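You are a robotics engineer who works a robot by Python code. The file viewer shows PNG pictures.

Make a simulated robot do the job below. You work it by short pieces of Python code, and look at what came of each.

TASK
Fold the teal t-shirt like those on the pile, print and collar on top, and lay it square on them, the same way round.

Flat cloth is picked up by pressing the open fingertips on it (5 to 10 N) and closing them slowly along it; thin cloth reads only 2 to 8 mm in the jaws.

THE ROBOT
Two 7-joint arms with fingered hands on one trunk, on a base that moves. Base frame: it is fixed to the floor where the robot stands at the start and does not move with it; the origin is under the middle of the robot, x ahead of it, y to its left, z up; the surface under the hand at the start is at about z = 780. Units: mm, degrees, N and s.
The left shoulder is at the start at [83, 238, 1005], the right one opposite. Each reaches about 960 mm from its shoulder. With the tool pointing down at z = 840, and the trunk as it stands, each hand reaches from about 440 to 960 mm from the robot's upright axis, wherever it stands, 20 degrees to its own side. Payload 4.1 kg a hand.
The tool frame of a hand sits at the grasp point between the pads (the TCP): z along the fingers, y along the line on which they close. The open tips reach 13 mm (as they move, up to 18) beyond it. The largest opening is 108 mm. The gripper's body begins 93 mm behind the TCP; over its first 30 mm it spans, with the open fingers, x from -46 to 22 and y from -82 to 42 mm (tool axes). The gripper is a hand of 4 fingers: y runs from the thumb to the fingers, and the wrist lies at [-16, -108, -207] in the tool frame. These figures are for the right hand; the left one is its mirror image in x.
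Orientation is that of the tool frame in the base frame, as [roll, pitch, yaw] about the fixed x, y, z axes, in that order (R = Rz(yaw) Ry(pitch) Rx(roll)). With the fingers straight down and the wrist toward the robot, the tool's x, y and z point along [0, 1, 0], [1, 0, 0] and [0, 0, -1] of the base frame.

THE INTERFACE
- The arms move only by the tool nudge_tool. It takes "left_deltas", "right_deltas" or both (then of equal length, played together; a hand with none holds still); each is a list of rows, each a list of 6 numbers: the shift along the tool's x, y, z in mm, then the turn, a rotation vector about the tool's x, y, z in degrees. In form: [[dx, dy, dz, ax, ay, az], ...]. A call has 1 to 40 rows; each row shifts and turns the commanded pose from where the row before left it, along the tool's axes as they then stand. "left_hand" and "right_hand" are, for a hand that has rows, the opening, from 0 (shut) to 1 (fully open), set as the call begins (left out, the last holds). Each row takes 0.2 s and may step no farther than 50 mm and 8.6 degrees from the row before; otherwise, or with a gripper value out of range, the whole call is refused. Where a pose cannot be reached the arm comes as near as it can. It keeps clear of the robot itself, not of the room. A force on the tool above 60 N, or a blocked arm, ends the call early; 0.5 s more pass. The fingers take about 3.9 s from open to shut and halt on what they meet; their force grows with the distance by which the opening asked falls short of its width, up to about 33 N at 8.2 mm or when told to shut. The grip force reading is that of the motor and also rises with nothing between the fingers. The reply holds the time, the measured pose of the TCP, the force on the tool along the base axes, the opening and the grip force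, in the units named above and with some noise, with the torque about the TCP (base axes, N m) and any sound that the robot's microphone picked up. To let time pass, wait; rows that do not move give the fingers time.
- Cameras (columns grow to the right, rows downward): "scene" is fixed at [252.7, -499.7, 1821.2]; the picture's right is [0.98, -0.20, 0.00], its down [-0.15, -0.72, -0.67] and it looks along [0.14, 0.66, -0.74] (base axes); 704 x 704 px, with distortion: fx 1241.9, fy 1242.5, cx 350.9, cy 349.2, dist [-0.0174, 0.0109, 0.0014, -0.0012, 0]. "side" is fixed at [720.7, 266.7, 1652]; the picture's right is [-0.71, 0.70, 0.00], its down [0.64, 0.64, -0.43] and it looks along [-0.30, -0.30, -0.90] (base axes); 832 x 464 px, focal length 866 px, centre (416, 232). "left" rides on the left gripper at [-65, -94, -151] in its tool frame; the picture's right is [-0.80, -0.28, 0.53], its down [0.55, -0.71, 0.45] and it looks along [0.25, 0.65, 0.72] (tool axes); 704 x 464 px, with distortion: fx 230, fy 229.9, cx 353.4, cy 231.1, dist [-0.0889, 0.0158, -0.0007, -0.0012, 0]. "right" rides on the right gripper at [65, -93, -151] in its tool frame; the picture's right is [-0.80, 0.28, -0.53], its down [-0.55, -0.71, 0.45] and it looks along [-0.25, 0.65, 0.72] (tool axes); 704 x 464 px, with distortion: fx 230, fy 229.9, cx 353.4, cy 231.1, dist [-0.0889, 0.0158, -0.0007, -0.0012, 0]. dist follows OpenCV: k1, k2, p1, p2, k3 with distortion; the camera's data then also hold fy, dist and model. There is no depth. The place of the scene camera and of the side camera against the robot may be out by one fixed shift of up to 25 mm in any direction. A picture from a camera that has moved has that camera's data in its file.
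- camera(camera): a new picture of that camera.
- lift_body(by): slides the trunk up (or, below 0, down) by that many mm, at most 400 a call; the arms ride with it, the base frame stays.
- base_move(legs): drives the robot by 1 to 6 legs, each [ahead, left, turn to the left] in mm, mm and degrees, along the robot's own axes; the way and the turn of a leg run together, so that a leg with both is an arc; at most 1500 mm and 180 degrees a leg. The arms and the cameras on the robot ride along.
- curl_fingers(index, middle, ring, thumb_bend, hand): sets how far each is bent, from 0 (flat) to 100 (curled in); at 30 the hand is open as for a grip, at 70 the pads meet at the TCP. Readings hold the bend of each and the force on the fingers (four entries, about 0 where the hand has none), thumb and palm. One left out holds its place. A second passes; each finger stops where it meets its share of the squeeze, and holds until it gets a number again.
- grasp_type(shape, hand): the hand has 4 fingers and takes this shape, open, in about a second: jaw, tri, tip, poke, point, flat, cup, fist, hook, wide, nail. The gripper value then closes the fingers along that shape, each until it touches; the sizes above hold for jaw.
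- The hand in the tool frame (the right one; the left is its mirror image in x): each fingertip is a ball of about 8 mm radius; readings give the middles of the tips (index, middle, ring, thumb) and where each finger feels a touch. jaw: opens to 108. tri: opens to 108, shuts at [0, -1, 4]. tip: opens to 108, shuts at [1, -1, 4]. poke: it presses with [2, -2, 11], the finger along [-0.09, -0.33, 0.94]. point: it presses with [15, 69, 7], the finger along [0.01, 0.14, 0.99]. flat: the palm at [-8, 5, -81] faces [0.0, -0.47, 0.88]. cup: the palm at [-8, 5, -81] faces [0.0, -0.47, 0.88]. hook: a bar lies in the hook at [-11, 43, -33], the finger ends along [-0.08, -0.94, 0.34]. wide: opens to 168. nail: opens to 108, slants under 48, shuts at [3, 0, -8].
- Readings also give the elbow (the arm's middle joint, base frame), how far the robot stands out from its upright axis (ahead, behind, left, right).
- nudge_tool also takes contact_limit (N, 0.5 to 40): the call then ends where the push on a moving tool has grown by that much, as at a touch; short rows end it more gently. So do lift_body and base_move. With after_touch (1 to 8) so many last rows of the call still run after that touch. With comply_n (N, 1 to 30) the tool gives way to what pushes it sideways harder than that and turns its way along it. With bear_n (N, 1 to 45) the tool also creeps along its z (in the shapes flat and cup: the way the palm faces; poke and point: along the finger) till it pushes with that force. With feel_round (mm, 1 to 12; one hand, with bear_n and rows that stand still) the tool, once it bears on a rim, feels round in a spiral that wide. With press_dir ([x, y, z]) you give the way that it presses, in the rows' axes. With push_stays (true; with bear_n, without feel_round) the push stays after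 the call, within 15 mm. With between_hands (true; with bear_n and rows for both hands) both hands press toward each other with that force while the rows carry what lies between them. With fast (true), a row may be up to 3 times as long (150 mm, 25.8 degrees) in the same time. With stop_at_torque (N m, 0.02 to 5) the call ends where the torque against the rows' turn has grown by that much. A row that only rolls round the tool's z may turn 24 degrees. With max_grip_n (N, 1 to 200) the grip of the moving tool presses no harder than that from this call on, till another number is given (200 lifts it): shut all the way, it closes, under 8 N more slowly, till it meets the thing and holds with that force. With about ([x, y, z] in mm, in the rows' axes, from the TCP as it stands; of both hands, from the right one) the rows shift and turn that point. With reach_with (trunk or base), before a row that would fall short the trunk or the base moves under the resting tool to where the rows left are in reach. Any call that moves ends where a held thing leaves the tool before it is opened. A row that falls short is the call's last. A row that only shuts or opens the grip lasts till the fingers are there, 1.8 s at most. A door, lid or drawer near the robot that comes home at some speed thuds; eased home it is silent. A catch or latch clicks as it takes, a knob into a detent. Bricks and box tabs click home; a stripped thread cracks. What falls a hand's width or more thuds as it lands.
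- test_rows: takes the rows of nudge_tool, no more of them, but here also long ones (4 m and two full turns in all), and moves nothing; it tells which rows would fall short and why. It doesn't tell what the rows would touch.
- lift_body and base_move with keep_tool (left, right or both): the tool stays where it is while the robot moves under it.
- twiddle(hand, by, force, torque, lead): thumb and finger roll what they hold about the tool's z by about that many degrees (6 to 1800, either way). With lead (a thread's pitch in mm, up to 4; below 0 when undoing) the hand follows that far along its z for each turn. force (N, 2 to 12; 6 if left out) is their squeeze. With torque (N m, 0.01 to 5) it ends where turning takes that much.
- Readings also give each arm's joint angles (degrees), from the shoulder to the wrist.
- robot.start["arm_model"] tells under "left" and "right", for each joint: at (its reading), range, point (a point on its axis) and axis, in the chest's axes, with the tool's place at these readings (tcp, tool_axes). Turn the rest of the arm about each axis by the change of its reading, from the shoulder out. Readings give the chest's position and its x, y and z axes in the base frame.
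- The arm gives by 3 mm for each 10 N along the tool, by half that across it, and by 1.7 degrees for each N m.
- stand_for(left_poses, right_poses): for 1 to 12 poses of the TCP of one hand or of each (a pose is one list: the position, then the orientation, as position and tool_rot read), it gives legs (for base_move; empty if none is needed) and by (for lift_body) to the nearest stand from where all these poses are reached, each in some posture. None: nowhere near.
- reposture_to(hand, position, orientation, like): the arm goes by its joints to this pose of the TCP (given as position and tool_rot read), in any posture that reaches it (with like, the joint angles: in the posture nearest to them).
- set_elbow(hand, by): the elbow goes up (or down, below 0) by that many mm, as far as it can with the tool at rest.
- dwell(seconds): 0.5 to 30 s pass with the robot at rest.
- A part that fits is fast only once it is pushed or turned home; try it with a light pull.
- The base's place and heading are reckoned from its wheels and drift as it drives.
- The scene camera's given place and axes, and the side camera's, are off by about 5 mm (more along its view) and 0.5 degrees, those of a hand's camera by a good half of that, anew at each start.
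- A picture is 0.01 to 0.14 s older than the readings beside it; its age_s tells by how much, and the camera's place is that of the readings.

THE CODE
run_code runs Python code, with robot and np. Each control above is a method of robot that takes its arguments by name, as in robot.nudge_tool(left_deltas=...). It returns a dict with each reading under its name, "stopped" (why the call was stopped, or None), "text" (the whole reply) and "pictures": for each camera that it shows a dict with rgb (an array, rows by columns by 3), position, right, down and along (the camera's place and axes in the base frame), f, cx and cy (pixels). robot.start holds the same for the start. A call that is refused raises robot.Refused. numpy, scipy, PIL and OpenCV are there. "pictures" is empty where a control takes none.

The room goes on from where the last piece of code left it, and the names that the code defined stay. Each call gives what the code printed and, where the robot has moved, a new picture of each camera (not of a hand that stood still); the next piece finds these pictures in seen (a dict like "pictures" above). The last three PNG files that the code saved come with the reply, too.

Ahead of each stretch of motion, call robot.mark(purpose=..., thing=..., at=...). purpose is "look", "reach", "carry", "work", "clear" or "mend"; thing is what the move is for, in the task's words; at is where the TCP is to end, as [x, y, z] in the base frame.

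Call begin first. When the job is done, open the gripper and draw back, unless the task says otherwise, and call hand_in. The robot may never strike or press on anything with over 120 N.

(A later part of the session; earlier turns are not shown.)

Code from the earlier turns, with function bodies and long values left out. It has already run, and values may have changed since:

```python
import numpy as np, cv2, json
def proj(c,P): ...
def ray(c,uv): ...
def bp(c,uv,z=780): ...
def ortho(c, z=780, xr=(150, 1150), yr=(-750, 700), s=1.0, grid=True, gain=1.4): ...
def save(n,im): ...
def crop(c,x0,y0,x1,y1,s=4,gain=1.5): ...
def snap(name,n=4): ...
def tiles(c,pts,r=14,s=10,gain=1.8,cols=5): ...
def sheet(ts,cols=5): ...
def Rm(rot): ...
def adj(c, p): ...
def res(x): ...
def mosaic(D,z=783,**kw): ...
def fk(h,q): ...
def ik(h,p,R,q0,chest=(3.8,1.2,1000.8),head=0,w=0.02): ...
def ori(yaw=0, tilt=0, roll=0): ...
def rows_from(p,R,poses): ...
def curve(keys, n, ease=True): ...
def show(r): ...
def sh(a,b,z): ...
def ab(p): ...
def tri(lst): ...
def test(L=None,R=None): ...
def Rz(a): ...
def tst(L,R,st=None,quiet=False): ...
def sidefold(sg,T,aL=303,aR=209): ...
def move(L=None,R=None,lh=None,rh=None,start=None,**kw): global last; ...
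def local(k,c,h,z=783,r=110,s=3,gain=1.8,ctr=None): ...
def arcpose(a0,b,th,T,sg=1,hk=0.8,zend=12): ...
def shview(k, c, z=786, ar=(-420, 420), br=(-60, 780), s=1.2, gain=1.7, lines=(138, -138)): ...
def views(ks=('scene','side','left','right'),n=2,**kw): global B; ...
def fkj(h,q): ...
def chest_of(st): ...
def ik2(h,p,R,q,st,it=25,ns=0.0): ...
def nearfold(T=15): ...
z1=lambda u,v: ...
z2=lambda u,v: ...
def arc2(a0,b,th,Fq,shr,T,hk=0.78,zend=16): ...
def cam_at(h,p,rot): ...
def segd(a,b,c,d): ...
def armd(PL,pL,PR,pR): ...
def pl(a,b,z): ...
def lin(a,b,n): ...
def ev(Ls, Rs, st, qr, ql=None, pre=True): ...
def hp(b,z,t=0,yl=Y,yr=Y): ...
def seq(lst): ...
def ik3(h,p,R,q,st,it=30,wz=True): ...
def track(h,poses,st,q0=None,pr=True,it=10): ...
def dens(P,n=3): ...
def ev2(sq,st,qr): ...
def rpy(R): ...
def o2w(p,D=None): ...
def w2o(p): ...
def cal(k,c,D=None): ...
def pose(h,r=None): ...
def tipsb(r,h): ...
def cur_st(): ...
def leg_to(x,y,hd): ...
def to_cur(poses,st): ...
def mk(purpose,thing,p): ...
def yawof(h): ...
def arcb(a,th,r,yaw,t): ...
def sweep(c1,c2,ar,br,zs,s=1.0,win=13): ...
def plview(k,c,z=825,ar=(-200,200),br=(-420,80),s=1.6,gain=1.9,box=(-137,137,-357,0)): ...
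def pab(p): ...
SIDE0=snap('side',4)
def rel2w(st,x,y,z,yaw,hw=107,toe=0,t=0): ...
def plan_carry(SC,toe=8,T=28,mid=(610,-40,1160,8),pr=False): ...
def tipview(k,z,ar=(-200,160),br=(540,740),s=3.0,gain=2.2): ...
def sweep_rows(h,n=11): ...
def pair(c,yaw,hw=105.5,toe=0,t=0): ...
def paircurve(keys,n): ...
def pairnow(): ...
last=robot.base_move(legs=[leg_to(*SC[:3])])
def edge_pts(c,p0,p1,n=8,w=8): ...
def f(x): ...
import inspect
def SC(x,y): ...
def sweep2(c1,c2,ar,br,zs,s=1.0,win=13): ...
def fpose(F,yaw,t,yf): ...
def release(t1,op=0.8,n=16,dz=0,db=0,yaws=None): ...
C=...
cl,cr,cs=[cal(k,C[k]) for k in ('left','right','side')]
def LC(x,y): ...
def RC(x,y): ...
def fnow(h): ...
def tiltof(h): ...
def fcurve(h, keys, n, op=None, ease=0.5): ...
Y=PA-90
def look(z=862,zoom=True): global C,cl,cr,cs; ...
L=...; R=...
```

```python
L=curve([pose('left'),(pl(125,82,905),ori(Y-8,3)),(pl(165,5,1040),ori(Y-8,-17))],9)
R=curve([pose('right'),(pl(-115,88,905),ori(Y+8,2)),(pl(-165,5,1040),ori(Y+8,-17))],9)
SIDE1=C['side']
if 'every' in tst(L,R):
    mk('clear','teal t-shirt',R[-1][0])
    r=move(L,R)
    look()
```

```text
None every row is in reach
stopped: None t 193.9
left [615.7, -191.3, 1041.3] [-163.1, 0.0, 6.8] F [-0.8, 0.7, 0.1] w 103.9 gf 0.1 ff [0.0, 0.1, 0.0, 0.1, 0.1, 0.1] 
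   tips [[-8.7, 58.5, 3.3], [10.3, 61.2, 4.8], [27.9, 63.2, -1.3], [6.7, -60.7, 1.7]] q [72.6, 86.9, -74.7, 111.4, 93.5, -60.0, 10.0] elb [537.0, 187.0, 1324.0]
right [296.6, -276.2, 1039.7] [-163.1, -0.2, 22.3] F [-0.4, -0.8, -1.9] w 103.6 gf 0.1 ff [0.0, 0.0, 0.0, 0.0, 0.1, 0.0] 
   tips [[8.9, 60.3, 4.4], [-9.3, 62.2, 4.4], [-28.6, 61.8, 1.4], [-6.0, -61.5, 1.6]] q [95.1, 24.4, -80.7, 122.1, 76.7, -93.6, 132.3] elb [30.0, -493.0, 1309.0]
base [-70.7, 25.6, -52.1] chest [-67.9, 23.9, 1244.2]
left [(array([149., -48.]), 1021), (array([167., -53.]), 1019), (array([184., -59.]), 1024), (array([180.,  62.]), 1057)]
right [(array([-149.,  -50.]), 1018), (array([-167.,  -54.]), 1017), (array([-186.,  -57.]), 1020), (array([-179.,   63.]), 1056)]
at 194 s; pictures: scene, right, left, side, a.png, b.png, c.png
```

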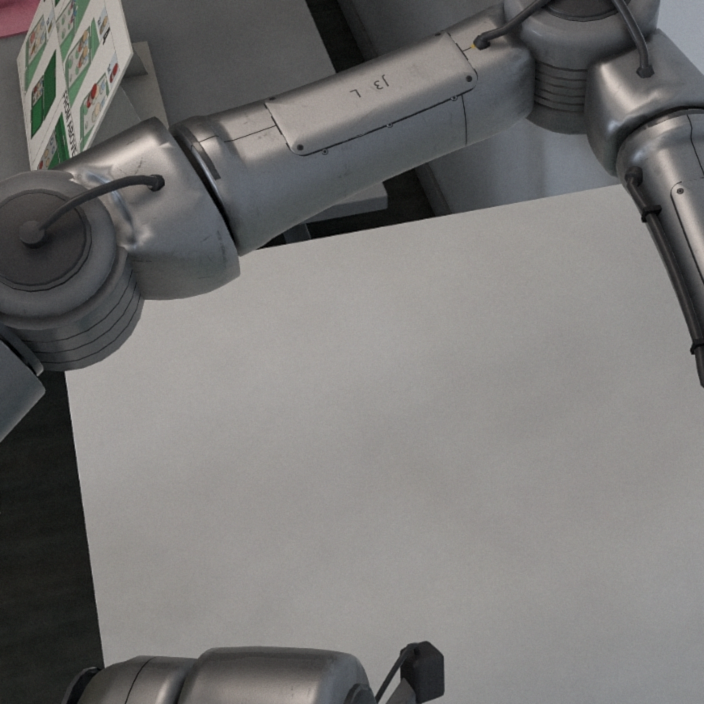

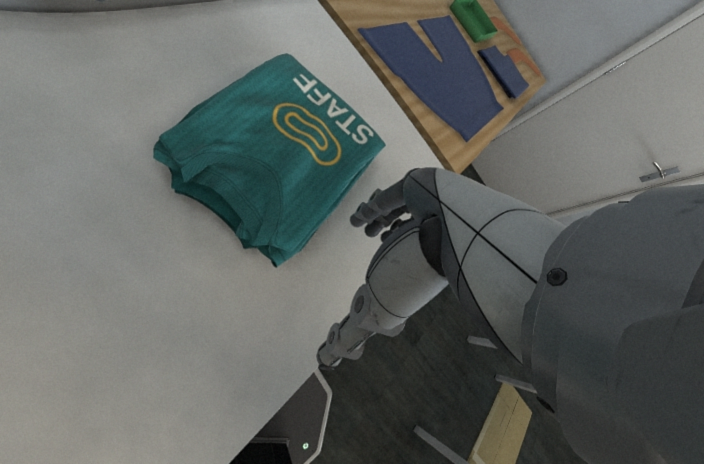

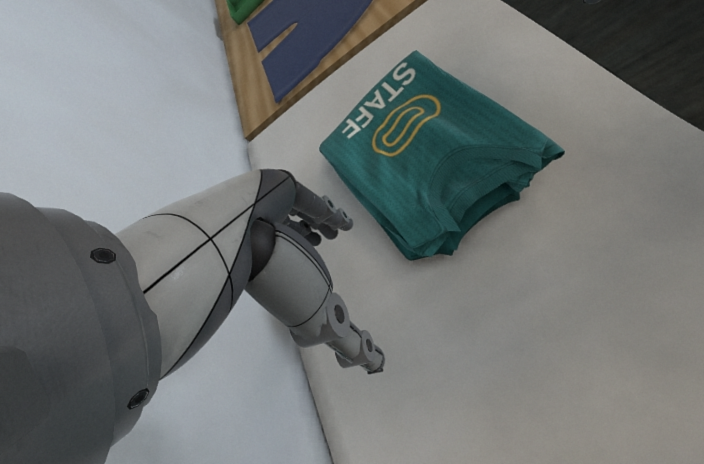

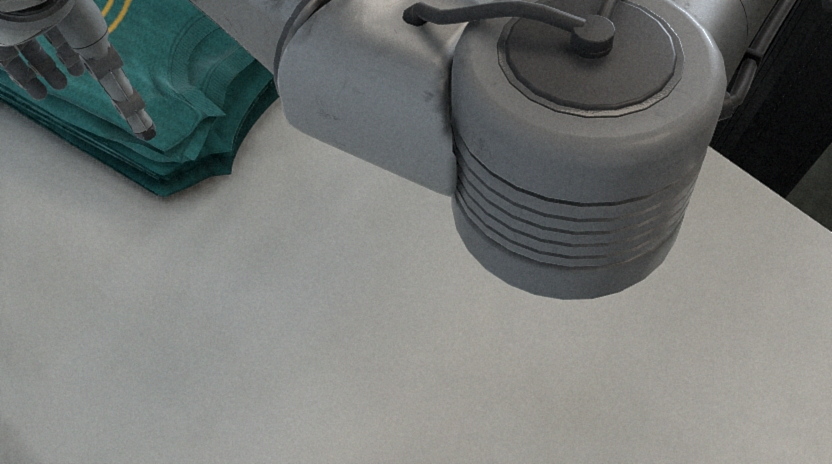

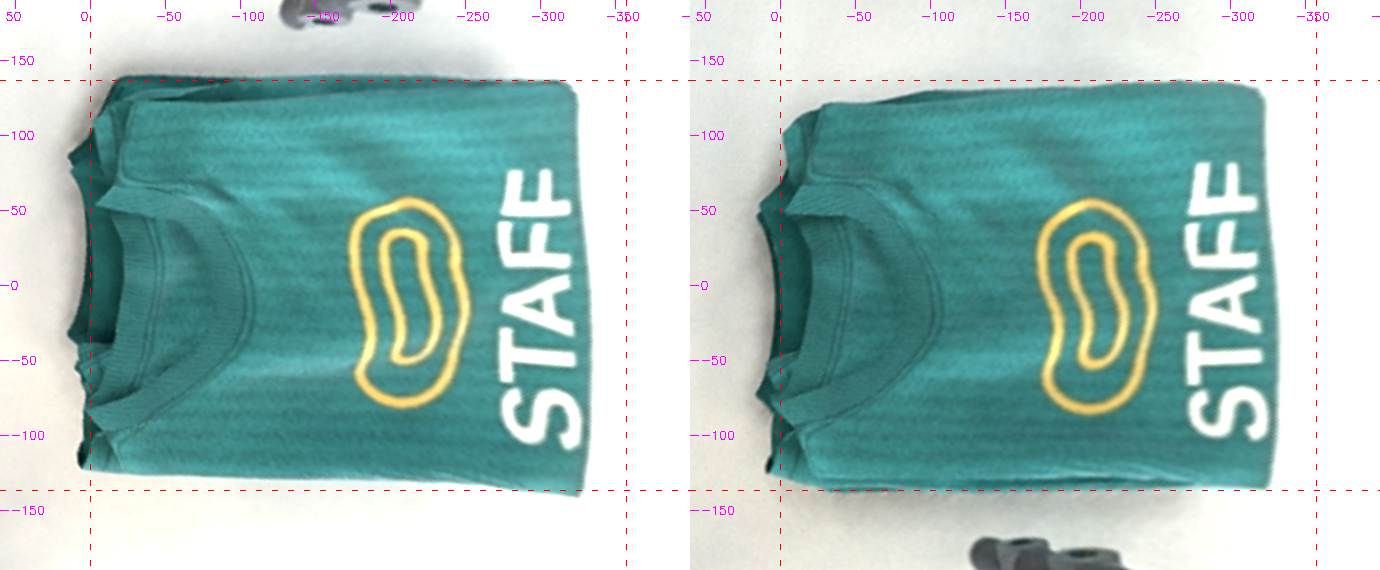

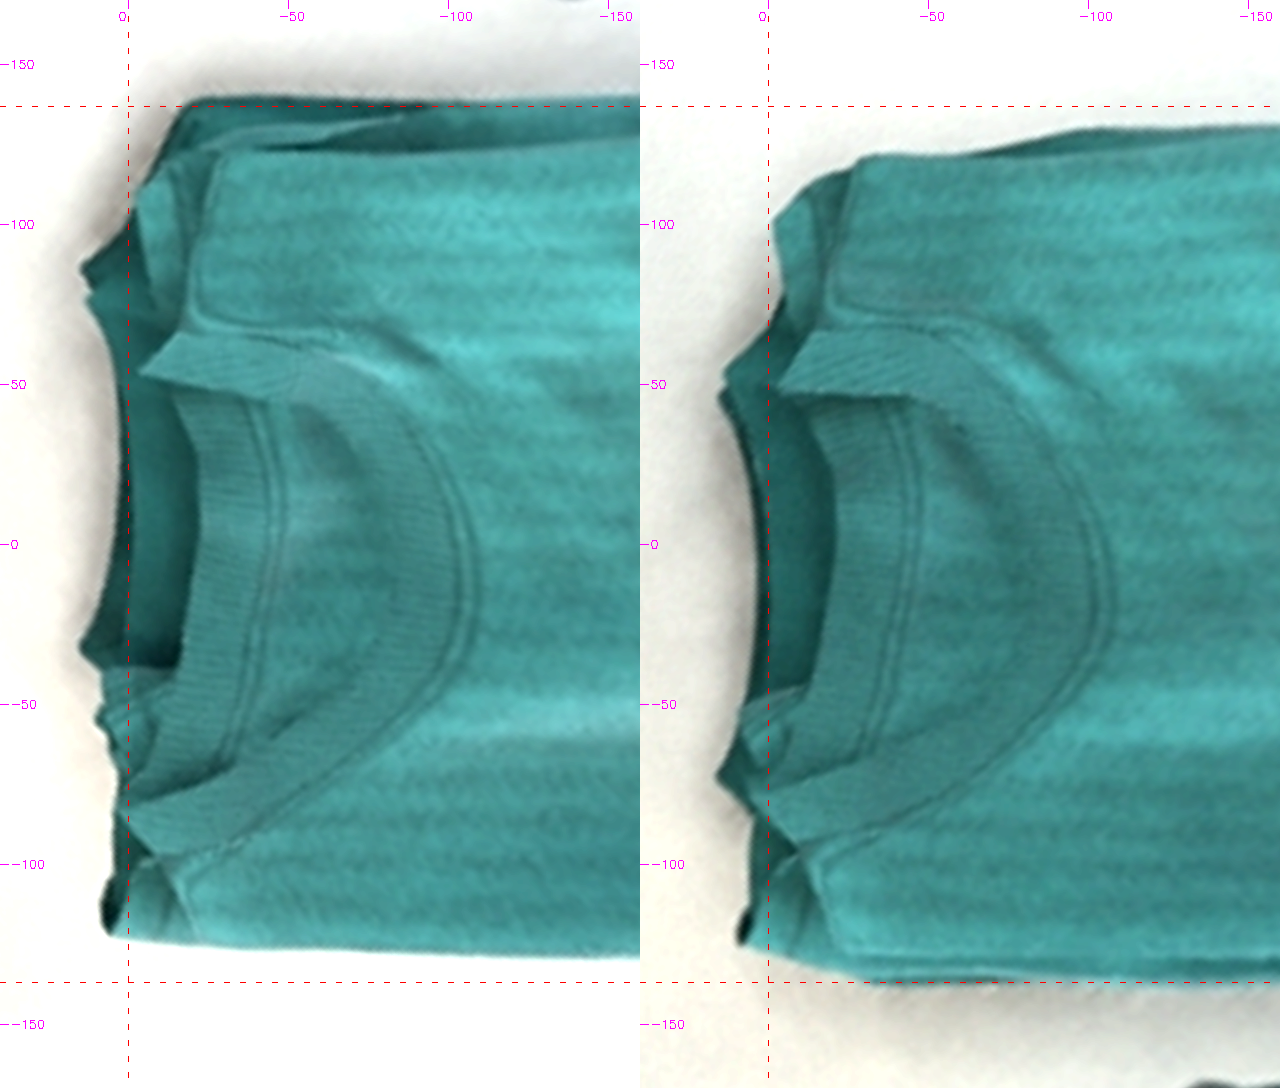

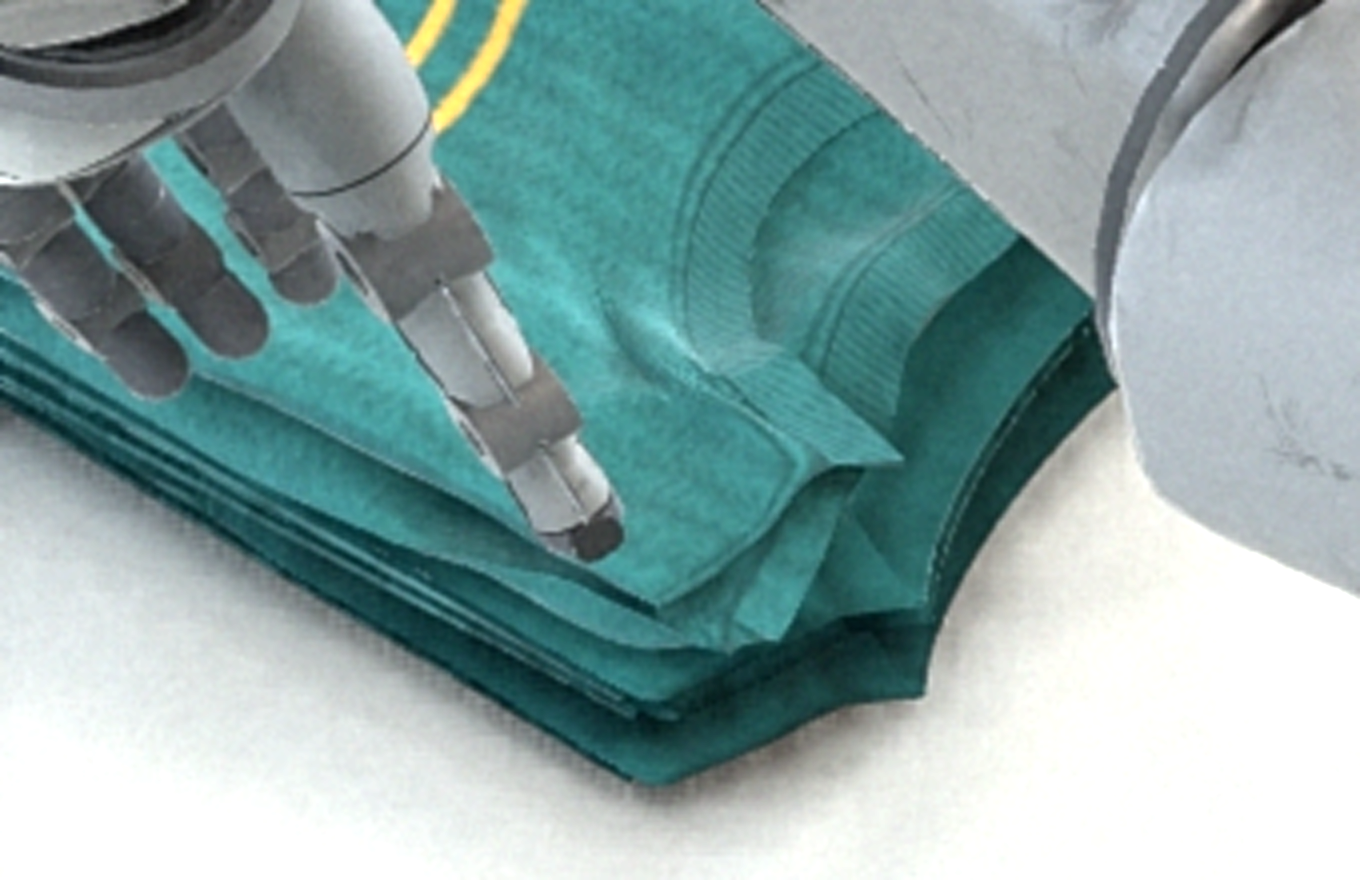

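```python
C={k:snap(k,10) for k in ('left','right')}
cl,cr=[cal(k,C[k]) for k in ('left','right')]
Hh,Sc,As,Bs=sweep2(cl,cr,(-140,141),(-360,15),np.arange(835,895,1.0),win=21)
print('     '+' '.join('%4d'%b for b in Bs[::15]))
for i in range(0,len(As),15): print('%4d '%As[i]+' '.join(('%4d'%Hh[i,j] if Sc[i,j]>0.55 else '   .') for j in range(0,len(Bs),15)))
save('a.png',crop(C['left'],305,35,580,275,5,2.1))
save('b.png',crop(C['right'],135,40,410,280,5,2.1))
print([ (pab(c['position']).round(),c['position'][2].round()) for c in (cl,cr)])
```

```text
15    0  -15  -30  -45  -60  -75  -90 -105 -120 -135 -150 -165 -180 -195 -210 -225 -240 -255 -270 -285 -300 -315 -330 -345
 141  835  835    .    .    .    .    .    .    .  852  852  851  851  851  851  851  853  855  858  859  859  858  856  855  855
 126    .    .    .    .    .    .    .    .  859  857  851  850  848  849  850  850  852  855  857  859  859  858  856  855  855
 111    .    .    .    .    .    .    .  859  861    .  847    .    .    .    .    .  848  850  852  854    .  861  858  857  863
  96    .    .    .    .    .    .    .  861  863    .    .  869  869  867  865  865  867  870  871  871  870  869  867  882  868
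  81    .    .    .  864    .  864  863  861  861  863  866  868  868  866  864  861  860  866  870  871  870  869  867  883  867
  66    .    .  861  861  867  865  862  858  857  860  861  862  862  862  863  861  858  857  867  869  868  868  867  866  865
  51    .    .  857  859  861  861  859  856  855  858  858  858  859  860  862  860  858  856  855  863  866  866  866  866  866
  36    .    .    .  858  861  857  854  853  853  854  857  857  858  859  859  858  857  855  854  861  863  865  865  864  863
  21    .    .  850  851  858  852  849  849  852  854  856  857  856  857  857  857  856  854  853  860  861  862  862  862  862
   6  835  835  835  860  860  850  847  847  852  855  856  857  855  851  851  853  853  852  851  861  862  862  862  862  862
  -9  835  835  861  861  863  848  847  847  854  856  858  859  857  854  854  855  854  853  853  861  862  862  862  862  862
 -24    .    .  861  860  855  849  848  864  862  862  863  865  864  860  859  861  866  867  861  859  860  862  863  863  864
 -39    .    .  855  860  857  854  854  863  863  864  865  867  869  869  863  861  864  868  862  859  860  862  864  893  879
 -54    .    .    .  867  860  857  859  862  862  861  860  860  864  861  859  859  860  862  860  859  860  862  864  893  880
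 -69    .    .  870  869    .  860  859  859  859  858  857  857  856  853  854  855  857  858  858  860  861  864  865  865  865
 -84    .  867  868  868  863  860  859  858  857  856  856  856  855  853  853  855  856  857  858  861  864  866  866  893  878
 -99  858  862  864  866  862  860  859  858  858  836  835  836  836    .  854  855  855  855  862  863  866  870  873  889  878
-114  855  856  858    .    .    .    .  835  835  835    .    .    .    .    .    .    .    .    .  866  868  871  873  884  877
-129  855  855  852  849    .    .    .  851  850  850  850  851  851  835  835  853  841  841  841  858  867  868  870  872  874
[(array([105.,  59.]), np.float64(1212.0)), (array([-110.,   59.]), np.float64(1214.0))]
at 194 s; pictures: a.png, b.png
```

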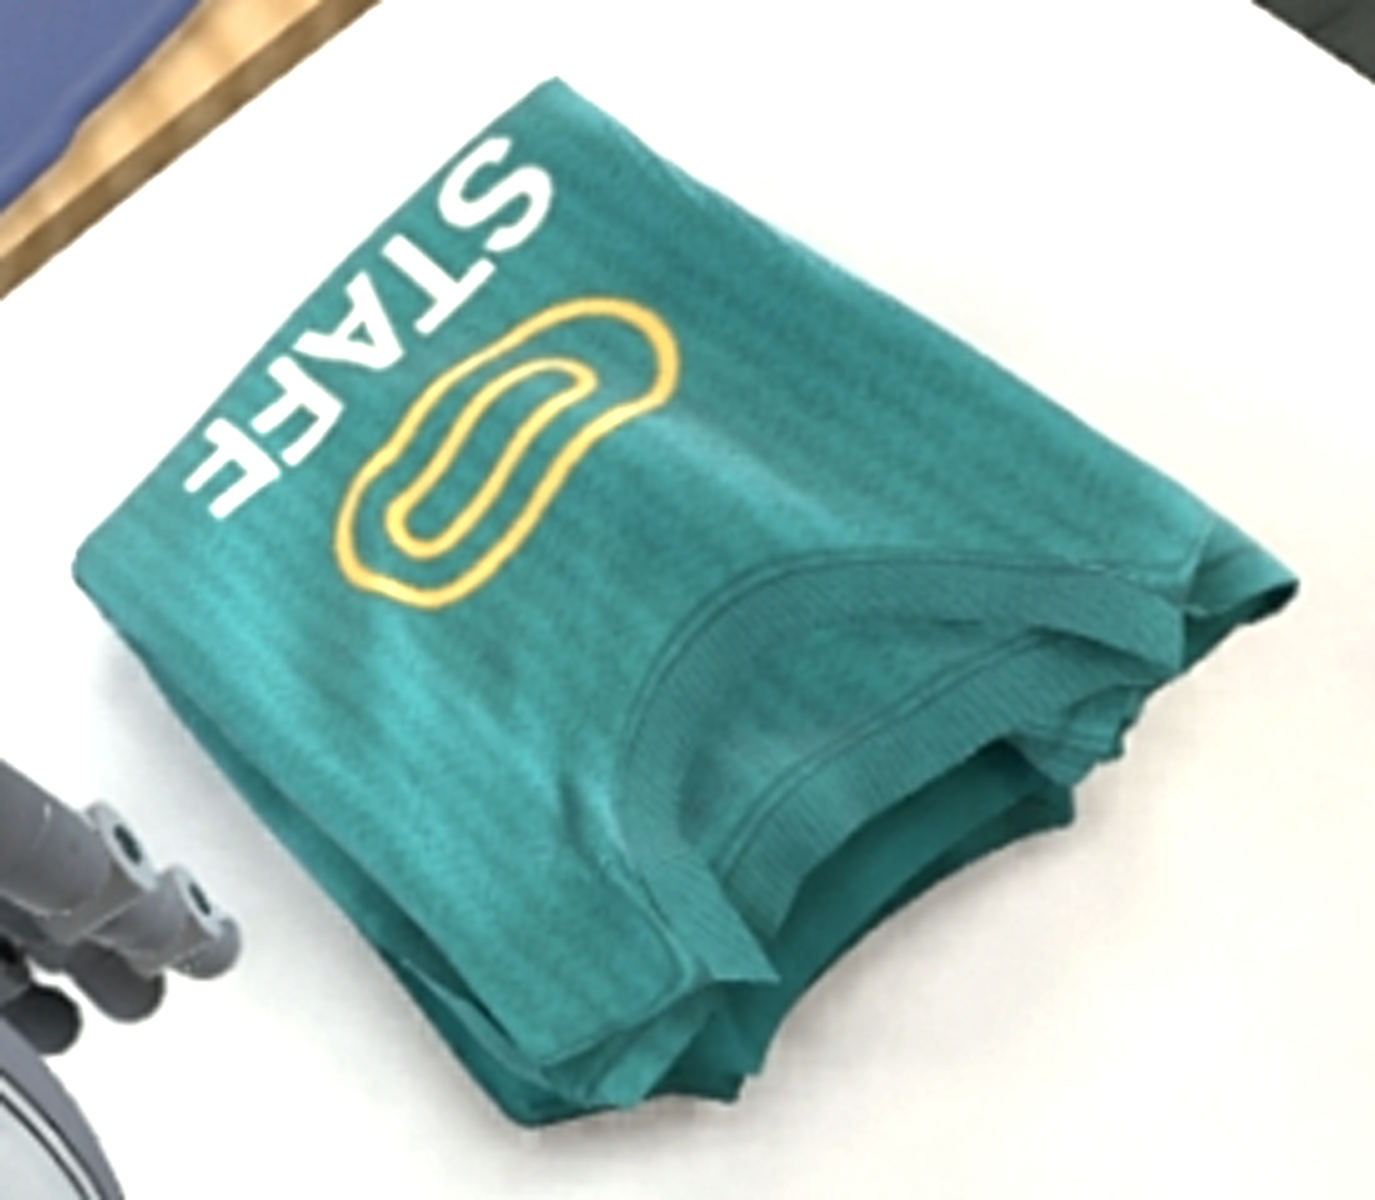

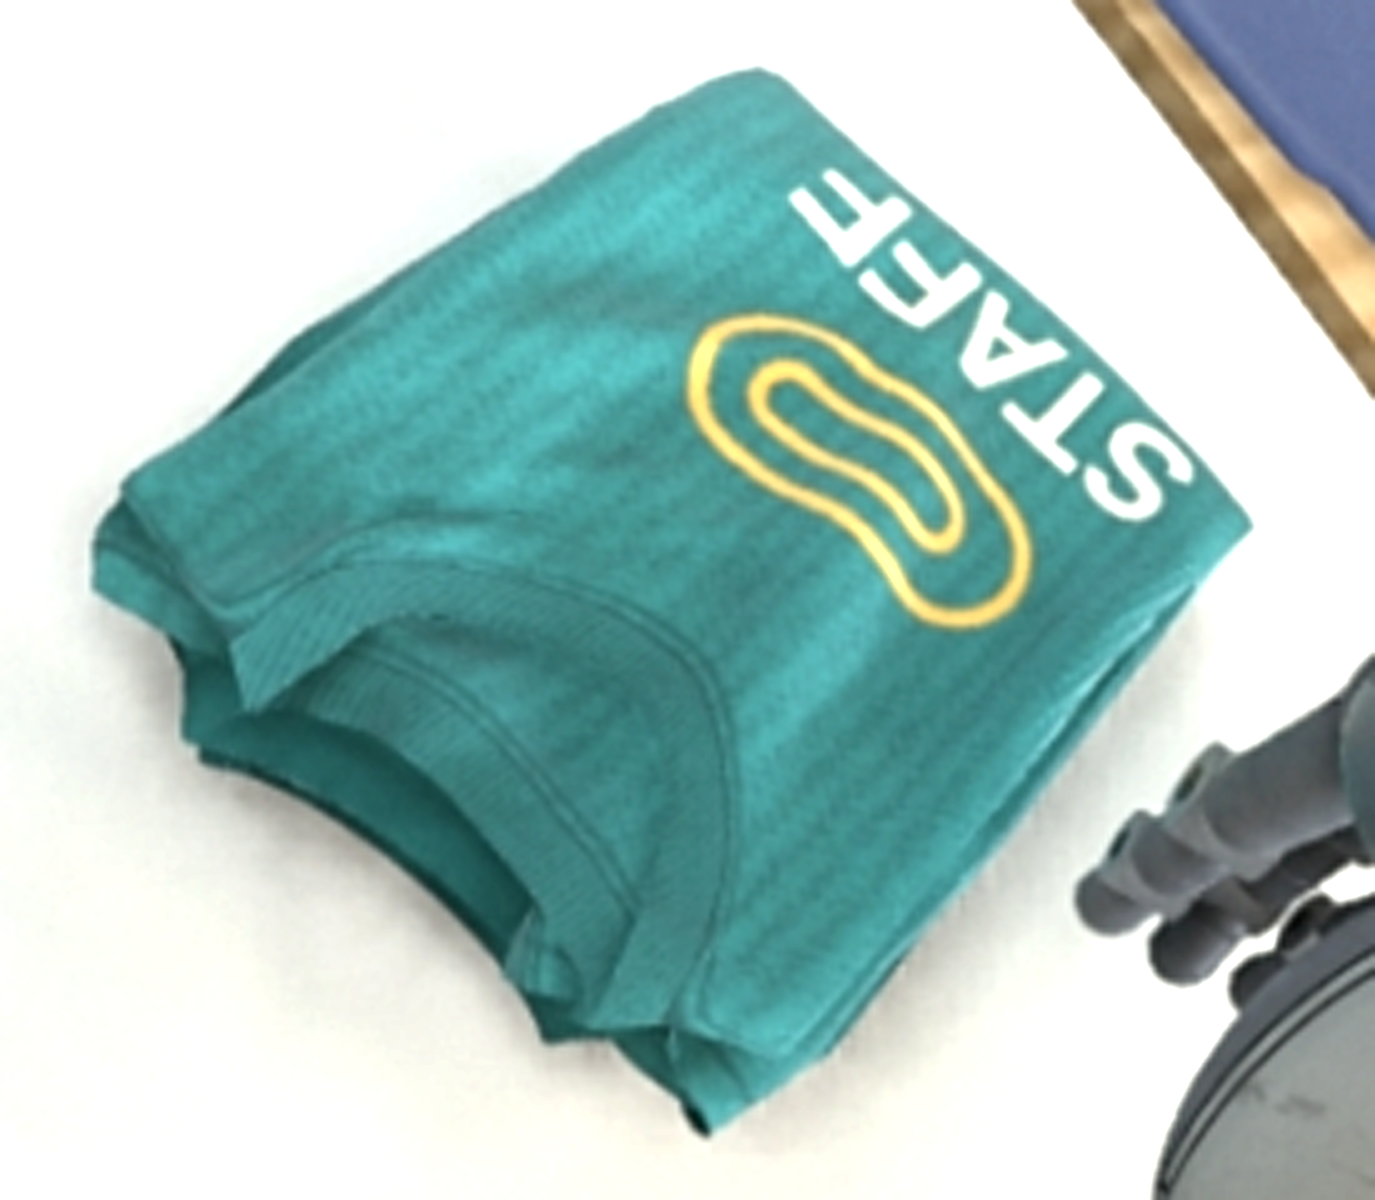

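```python
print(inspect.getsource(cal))
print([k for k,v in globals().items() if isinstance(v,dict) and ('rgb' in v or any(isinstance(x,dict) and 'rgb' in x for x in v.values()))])
P0=robot.start['pictures']
print({k:np.round(v['position']) for k,v in P0.items()})
save('a.png',np.vstack([np.clip(P0[k]['rgb']*1.6,0,255).astype(np.uint8) for k in ('left','right')]))
```

```text
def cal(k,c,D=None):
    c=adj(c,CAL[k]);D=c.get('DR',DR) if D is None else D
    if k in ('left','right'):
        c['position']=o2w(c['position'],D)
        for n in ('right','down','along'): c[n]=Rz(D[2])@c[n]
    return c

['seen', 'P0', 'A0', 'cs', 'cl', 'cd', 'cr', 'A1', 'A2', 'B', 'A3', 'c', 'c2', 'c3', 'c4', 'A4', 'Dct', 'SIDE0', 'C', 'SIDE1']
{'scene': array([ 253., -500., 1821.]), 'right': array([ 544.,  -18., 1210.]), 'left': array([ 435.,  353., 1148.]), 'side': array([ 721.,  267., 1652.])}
at 194 s; pictures: a.png
```

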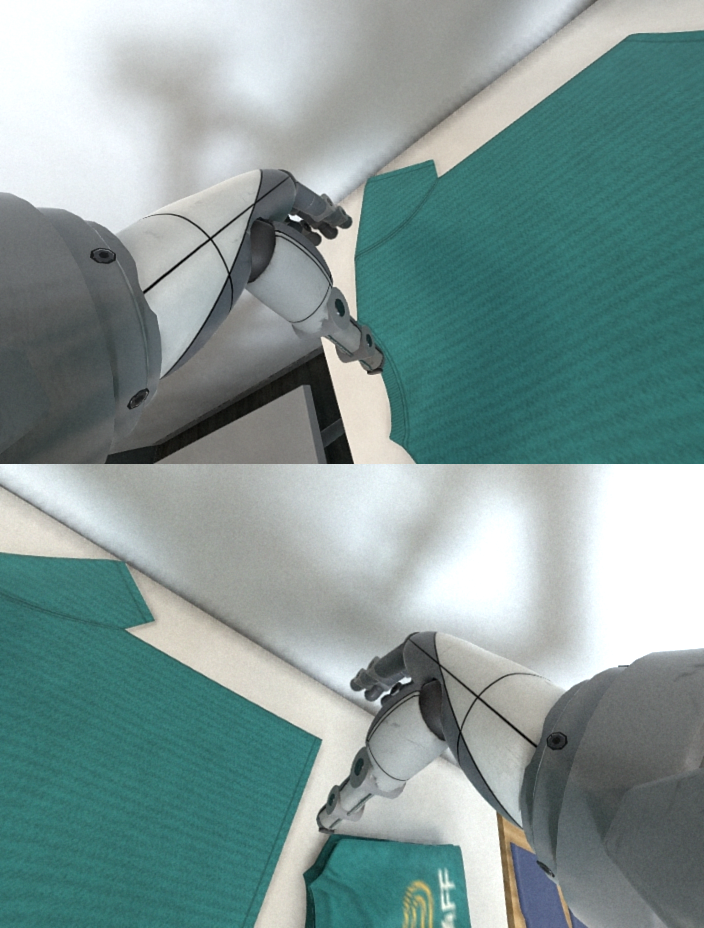

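```python
ims=[]
c0_=dict(P0['right']);c0_['DR']=np.zeros(3)
ims.append(plview('right',c0_,z=828,s=1.3,ar=(-190,190),br=(-400,60),gain=1.7));print('start',pab(cal('right',c0_)['position']))
for nm in ('A0','A1','A2','A3','A4','B'):
    D=globals()[nm]
    for k in ('left','right'):
        if k in D:
            c_=D[k];print(nm,k,pab(cal(k,c_)['position']).round(),round(c_['position'][2]),c_.get('DR'))
ims.append(plview('right',C['right'],z=862,s=1.3,ar=(-190,190),br=(-400,60),gain=1.9))
save('a.png',np.hstack(ims))
```

```text
start [131.8 179.3]
A0 left [128. 566.] 1148 [0. 0. 0.]
A0 right [132. 179.] 1210 [0. 0. 0.]
A1 left [ 37. 592.] 1148 [0. 0. 0.]
A1 right [ 41. 205.] 1210 [0. 0. 0.]
A2 left [373. 422.] 969 [0. 0. 0.]
A2 right [209. 121.] 967 [0. 0. 0.]
A3 left [ 35. 501.] 1224 [0. 0. 0.]
A3 right [ 37. 158.] 1229 [0. 0. 0.]
A4 left [-70. 257.] 1082 [0. 0. 0.]
A4 right [-142.   54.] 1103 [0. 0. 0.]
B left [ 58. -57.] 1076 None
B right [-62. -56.] 1077 None
at 194 s; pictures: a.png
```

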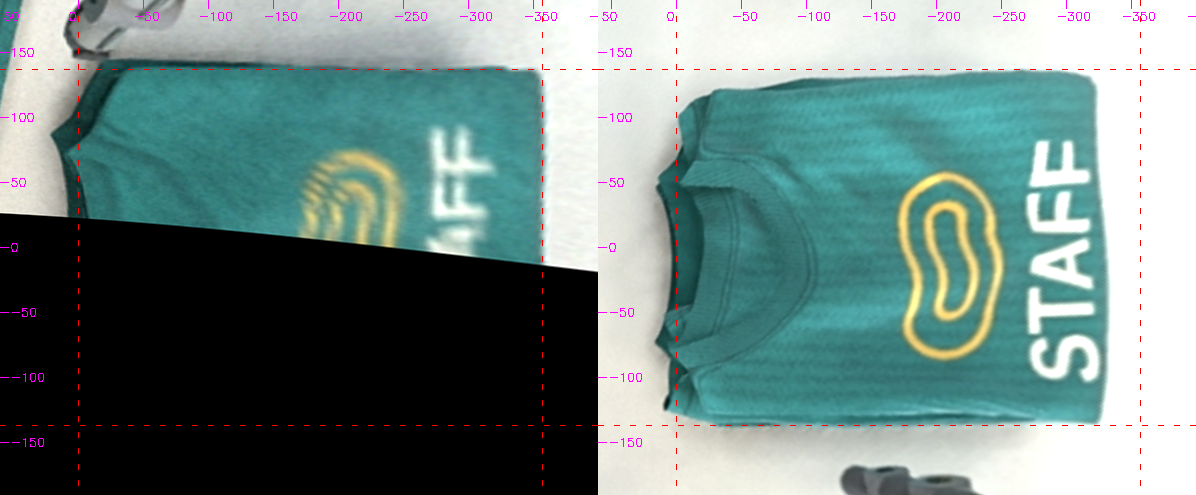

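```python
S={k:snap(k,6) for k in ('scene','side')}
save('a.png',np.hstack([crop(P0['scene'],0,0,400,300,1.7,1.4),crop(S['scene'],0,0,400,300,1.7,1.4)]))
save('b.png',np.hstack([crop(SIDE0,0,60,300,220,2.3,1.8),crop(S['side'],0,60,300,220,2.3,1.8)]))
C2={k:snap(k,4) for k in ('left','right')}
print([float(np.abs(cv2.GaussianBlur(C2[k]['rgb'].astype(np.float32)-C[k]['rgb'].astype(np.float32),(0,0),2)).max()) for k in C2])
```

```text
[6.486823558807373, 3.4584691524505615]
at 194 s; pictures: a.png, b.png
```

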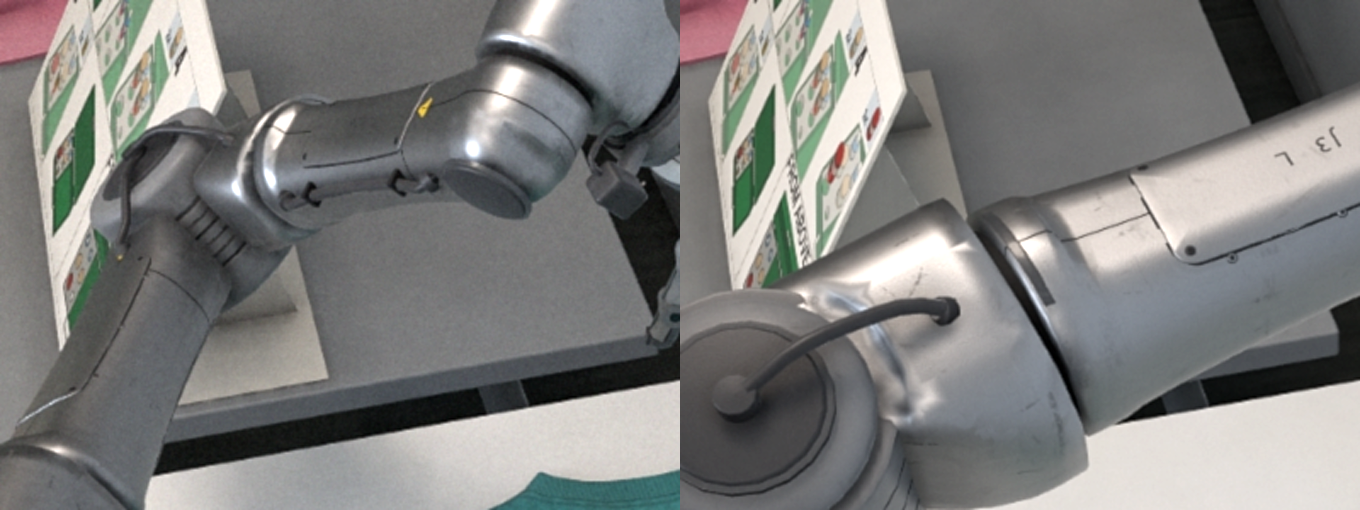

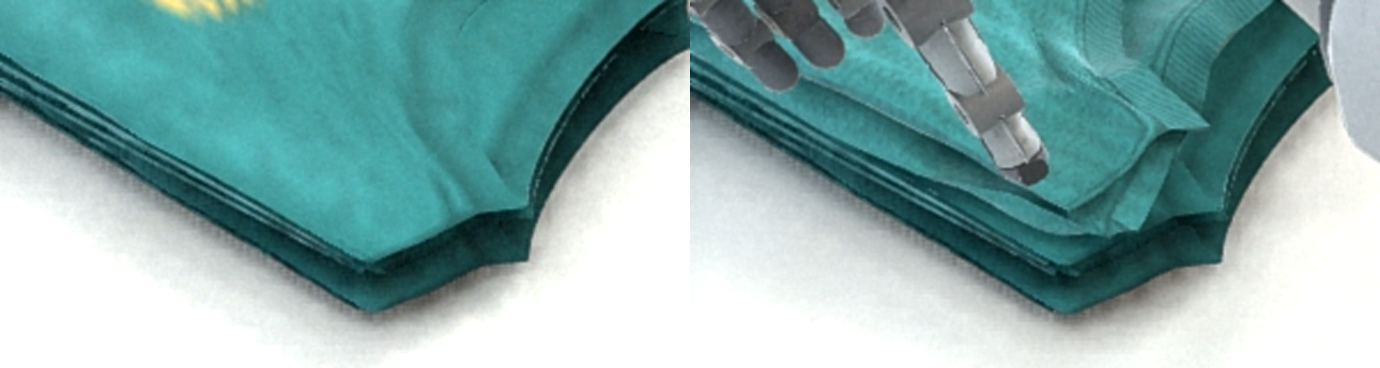

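Request:
hand_in()

```text
Handed in.
```

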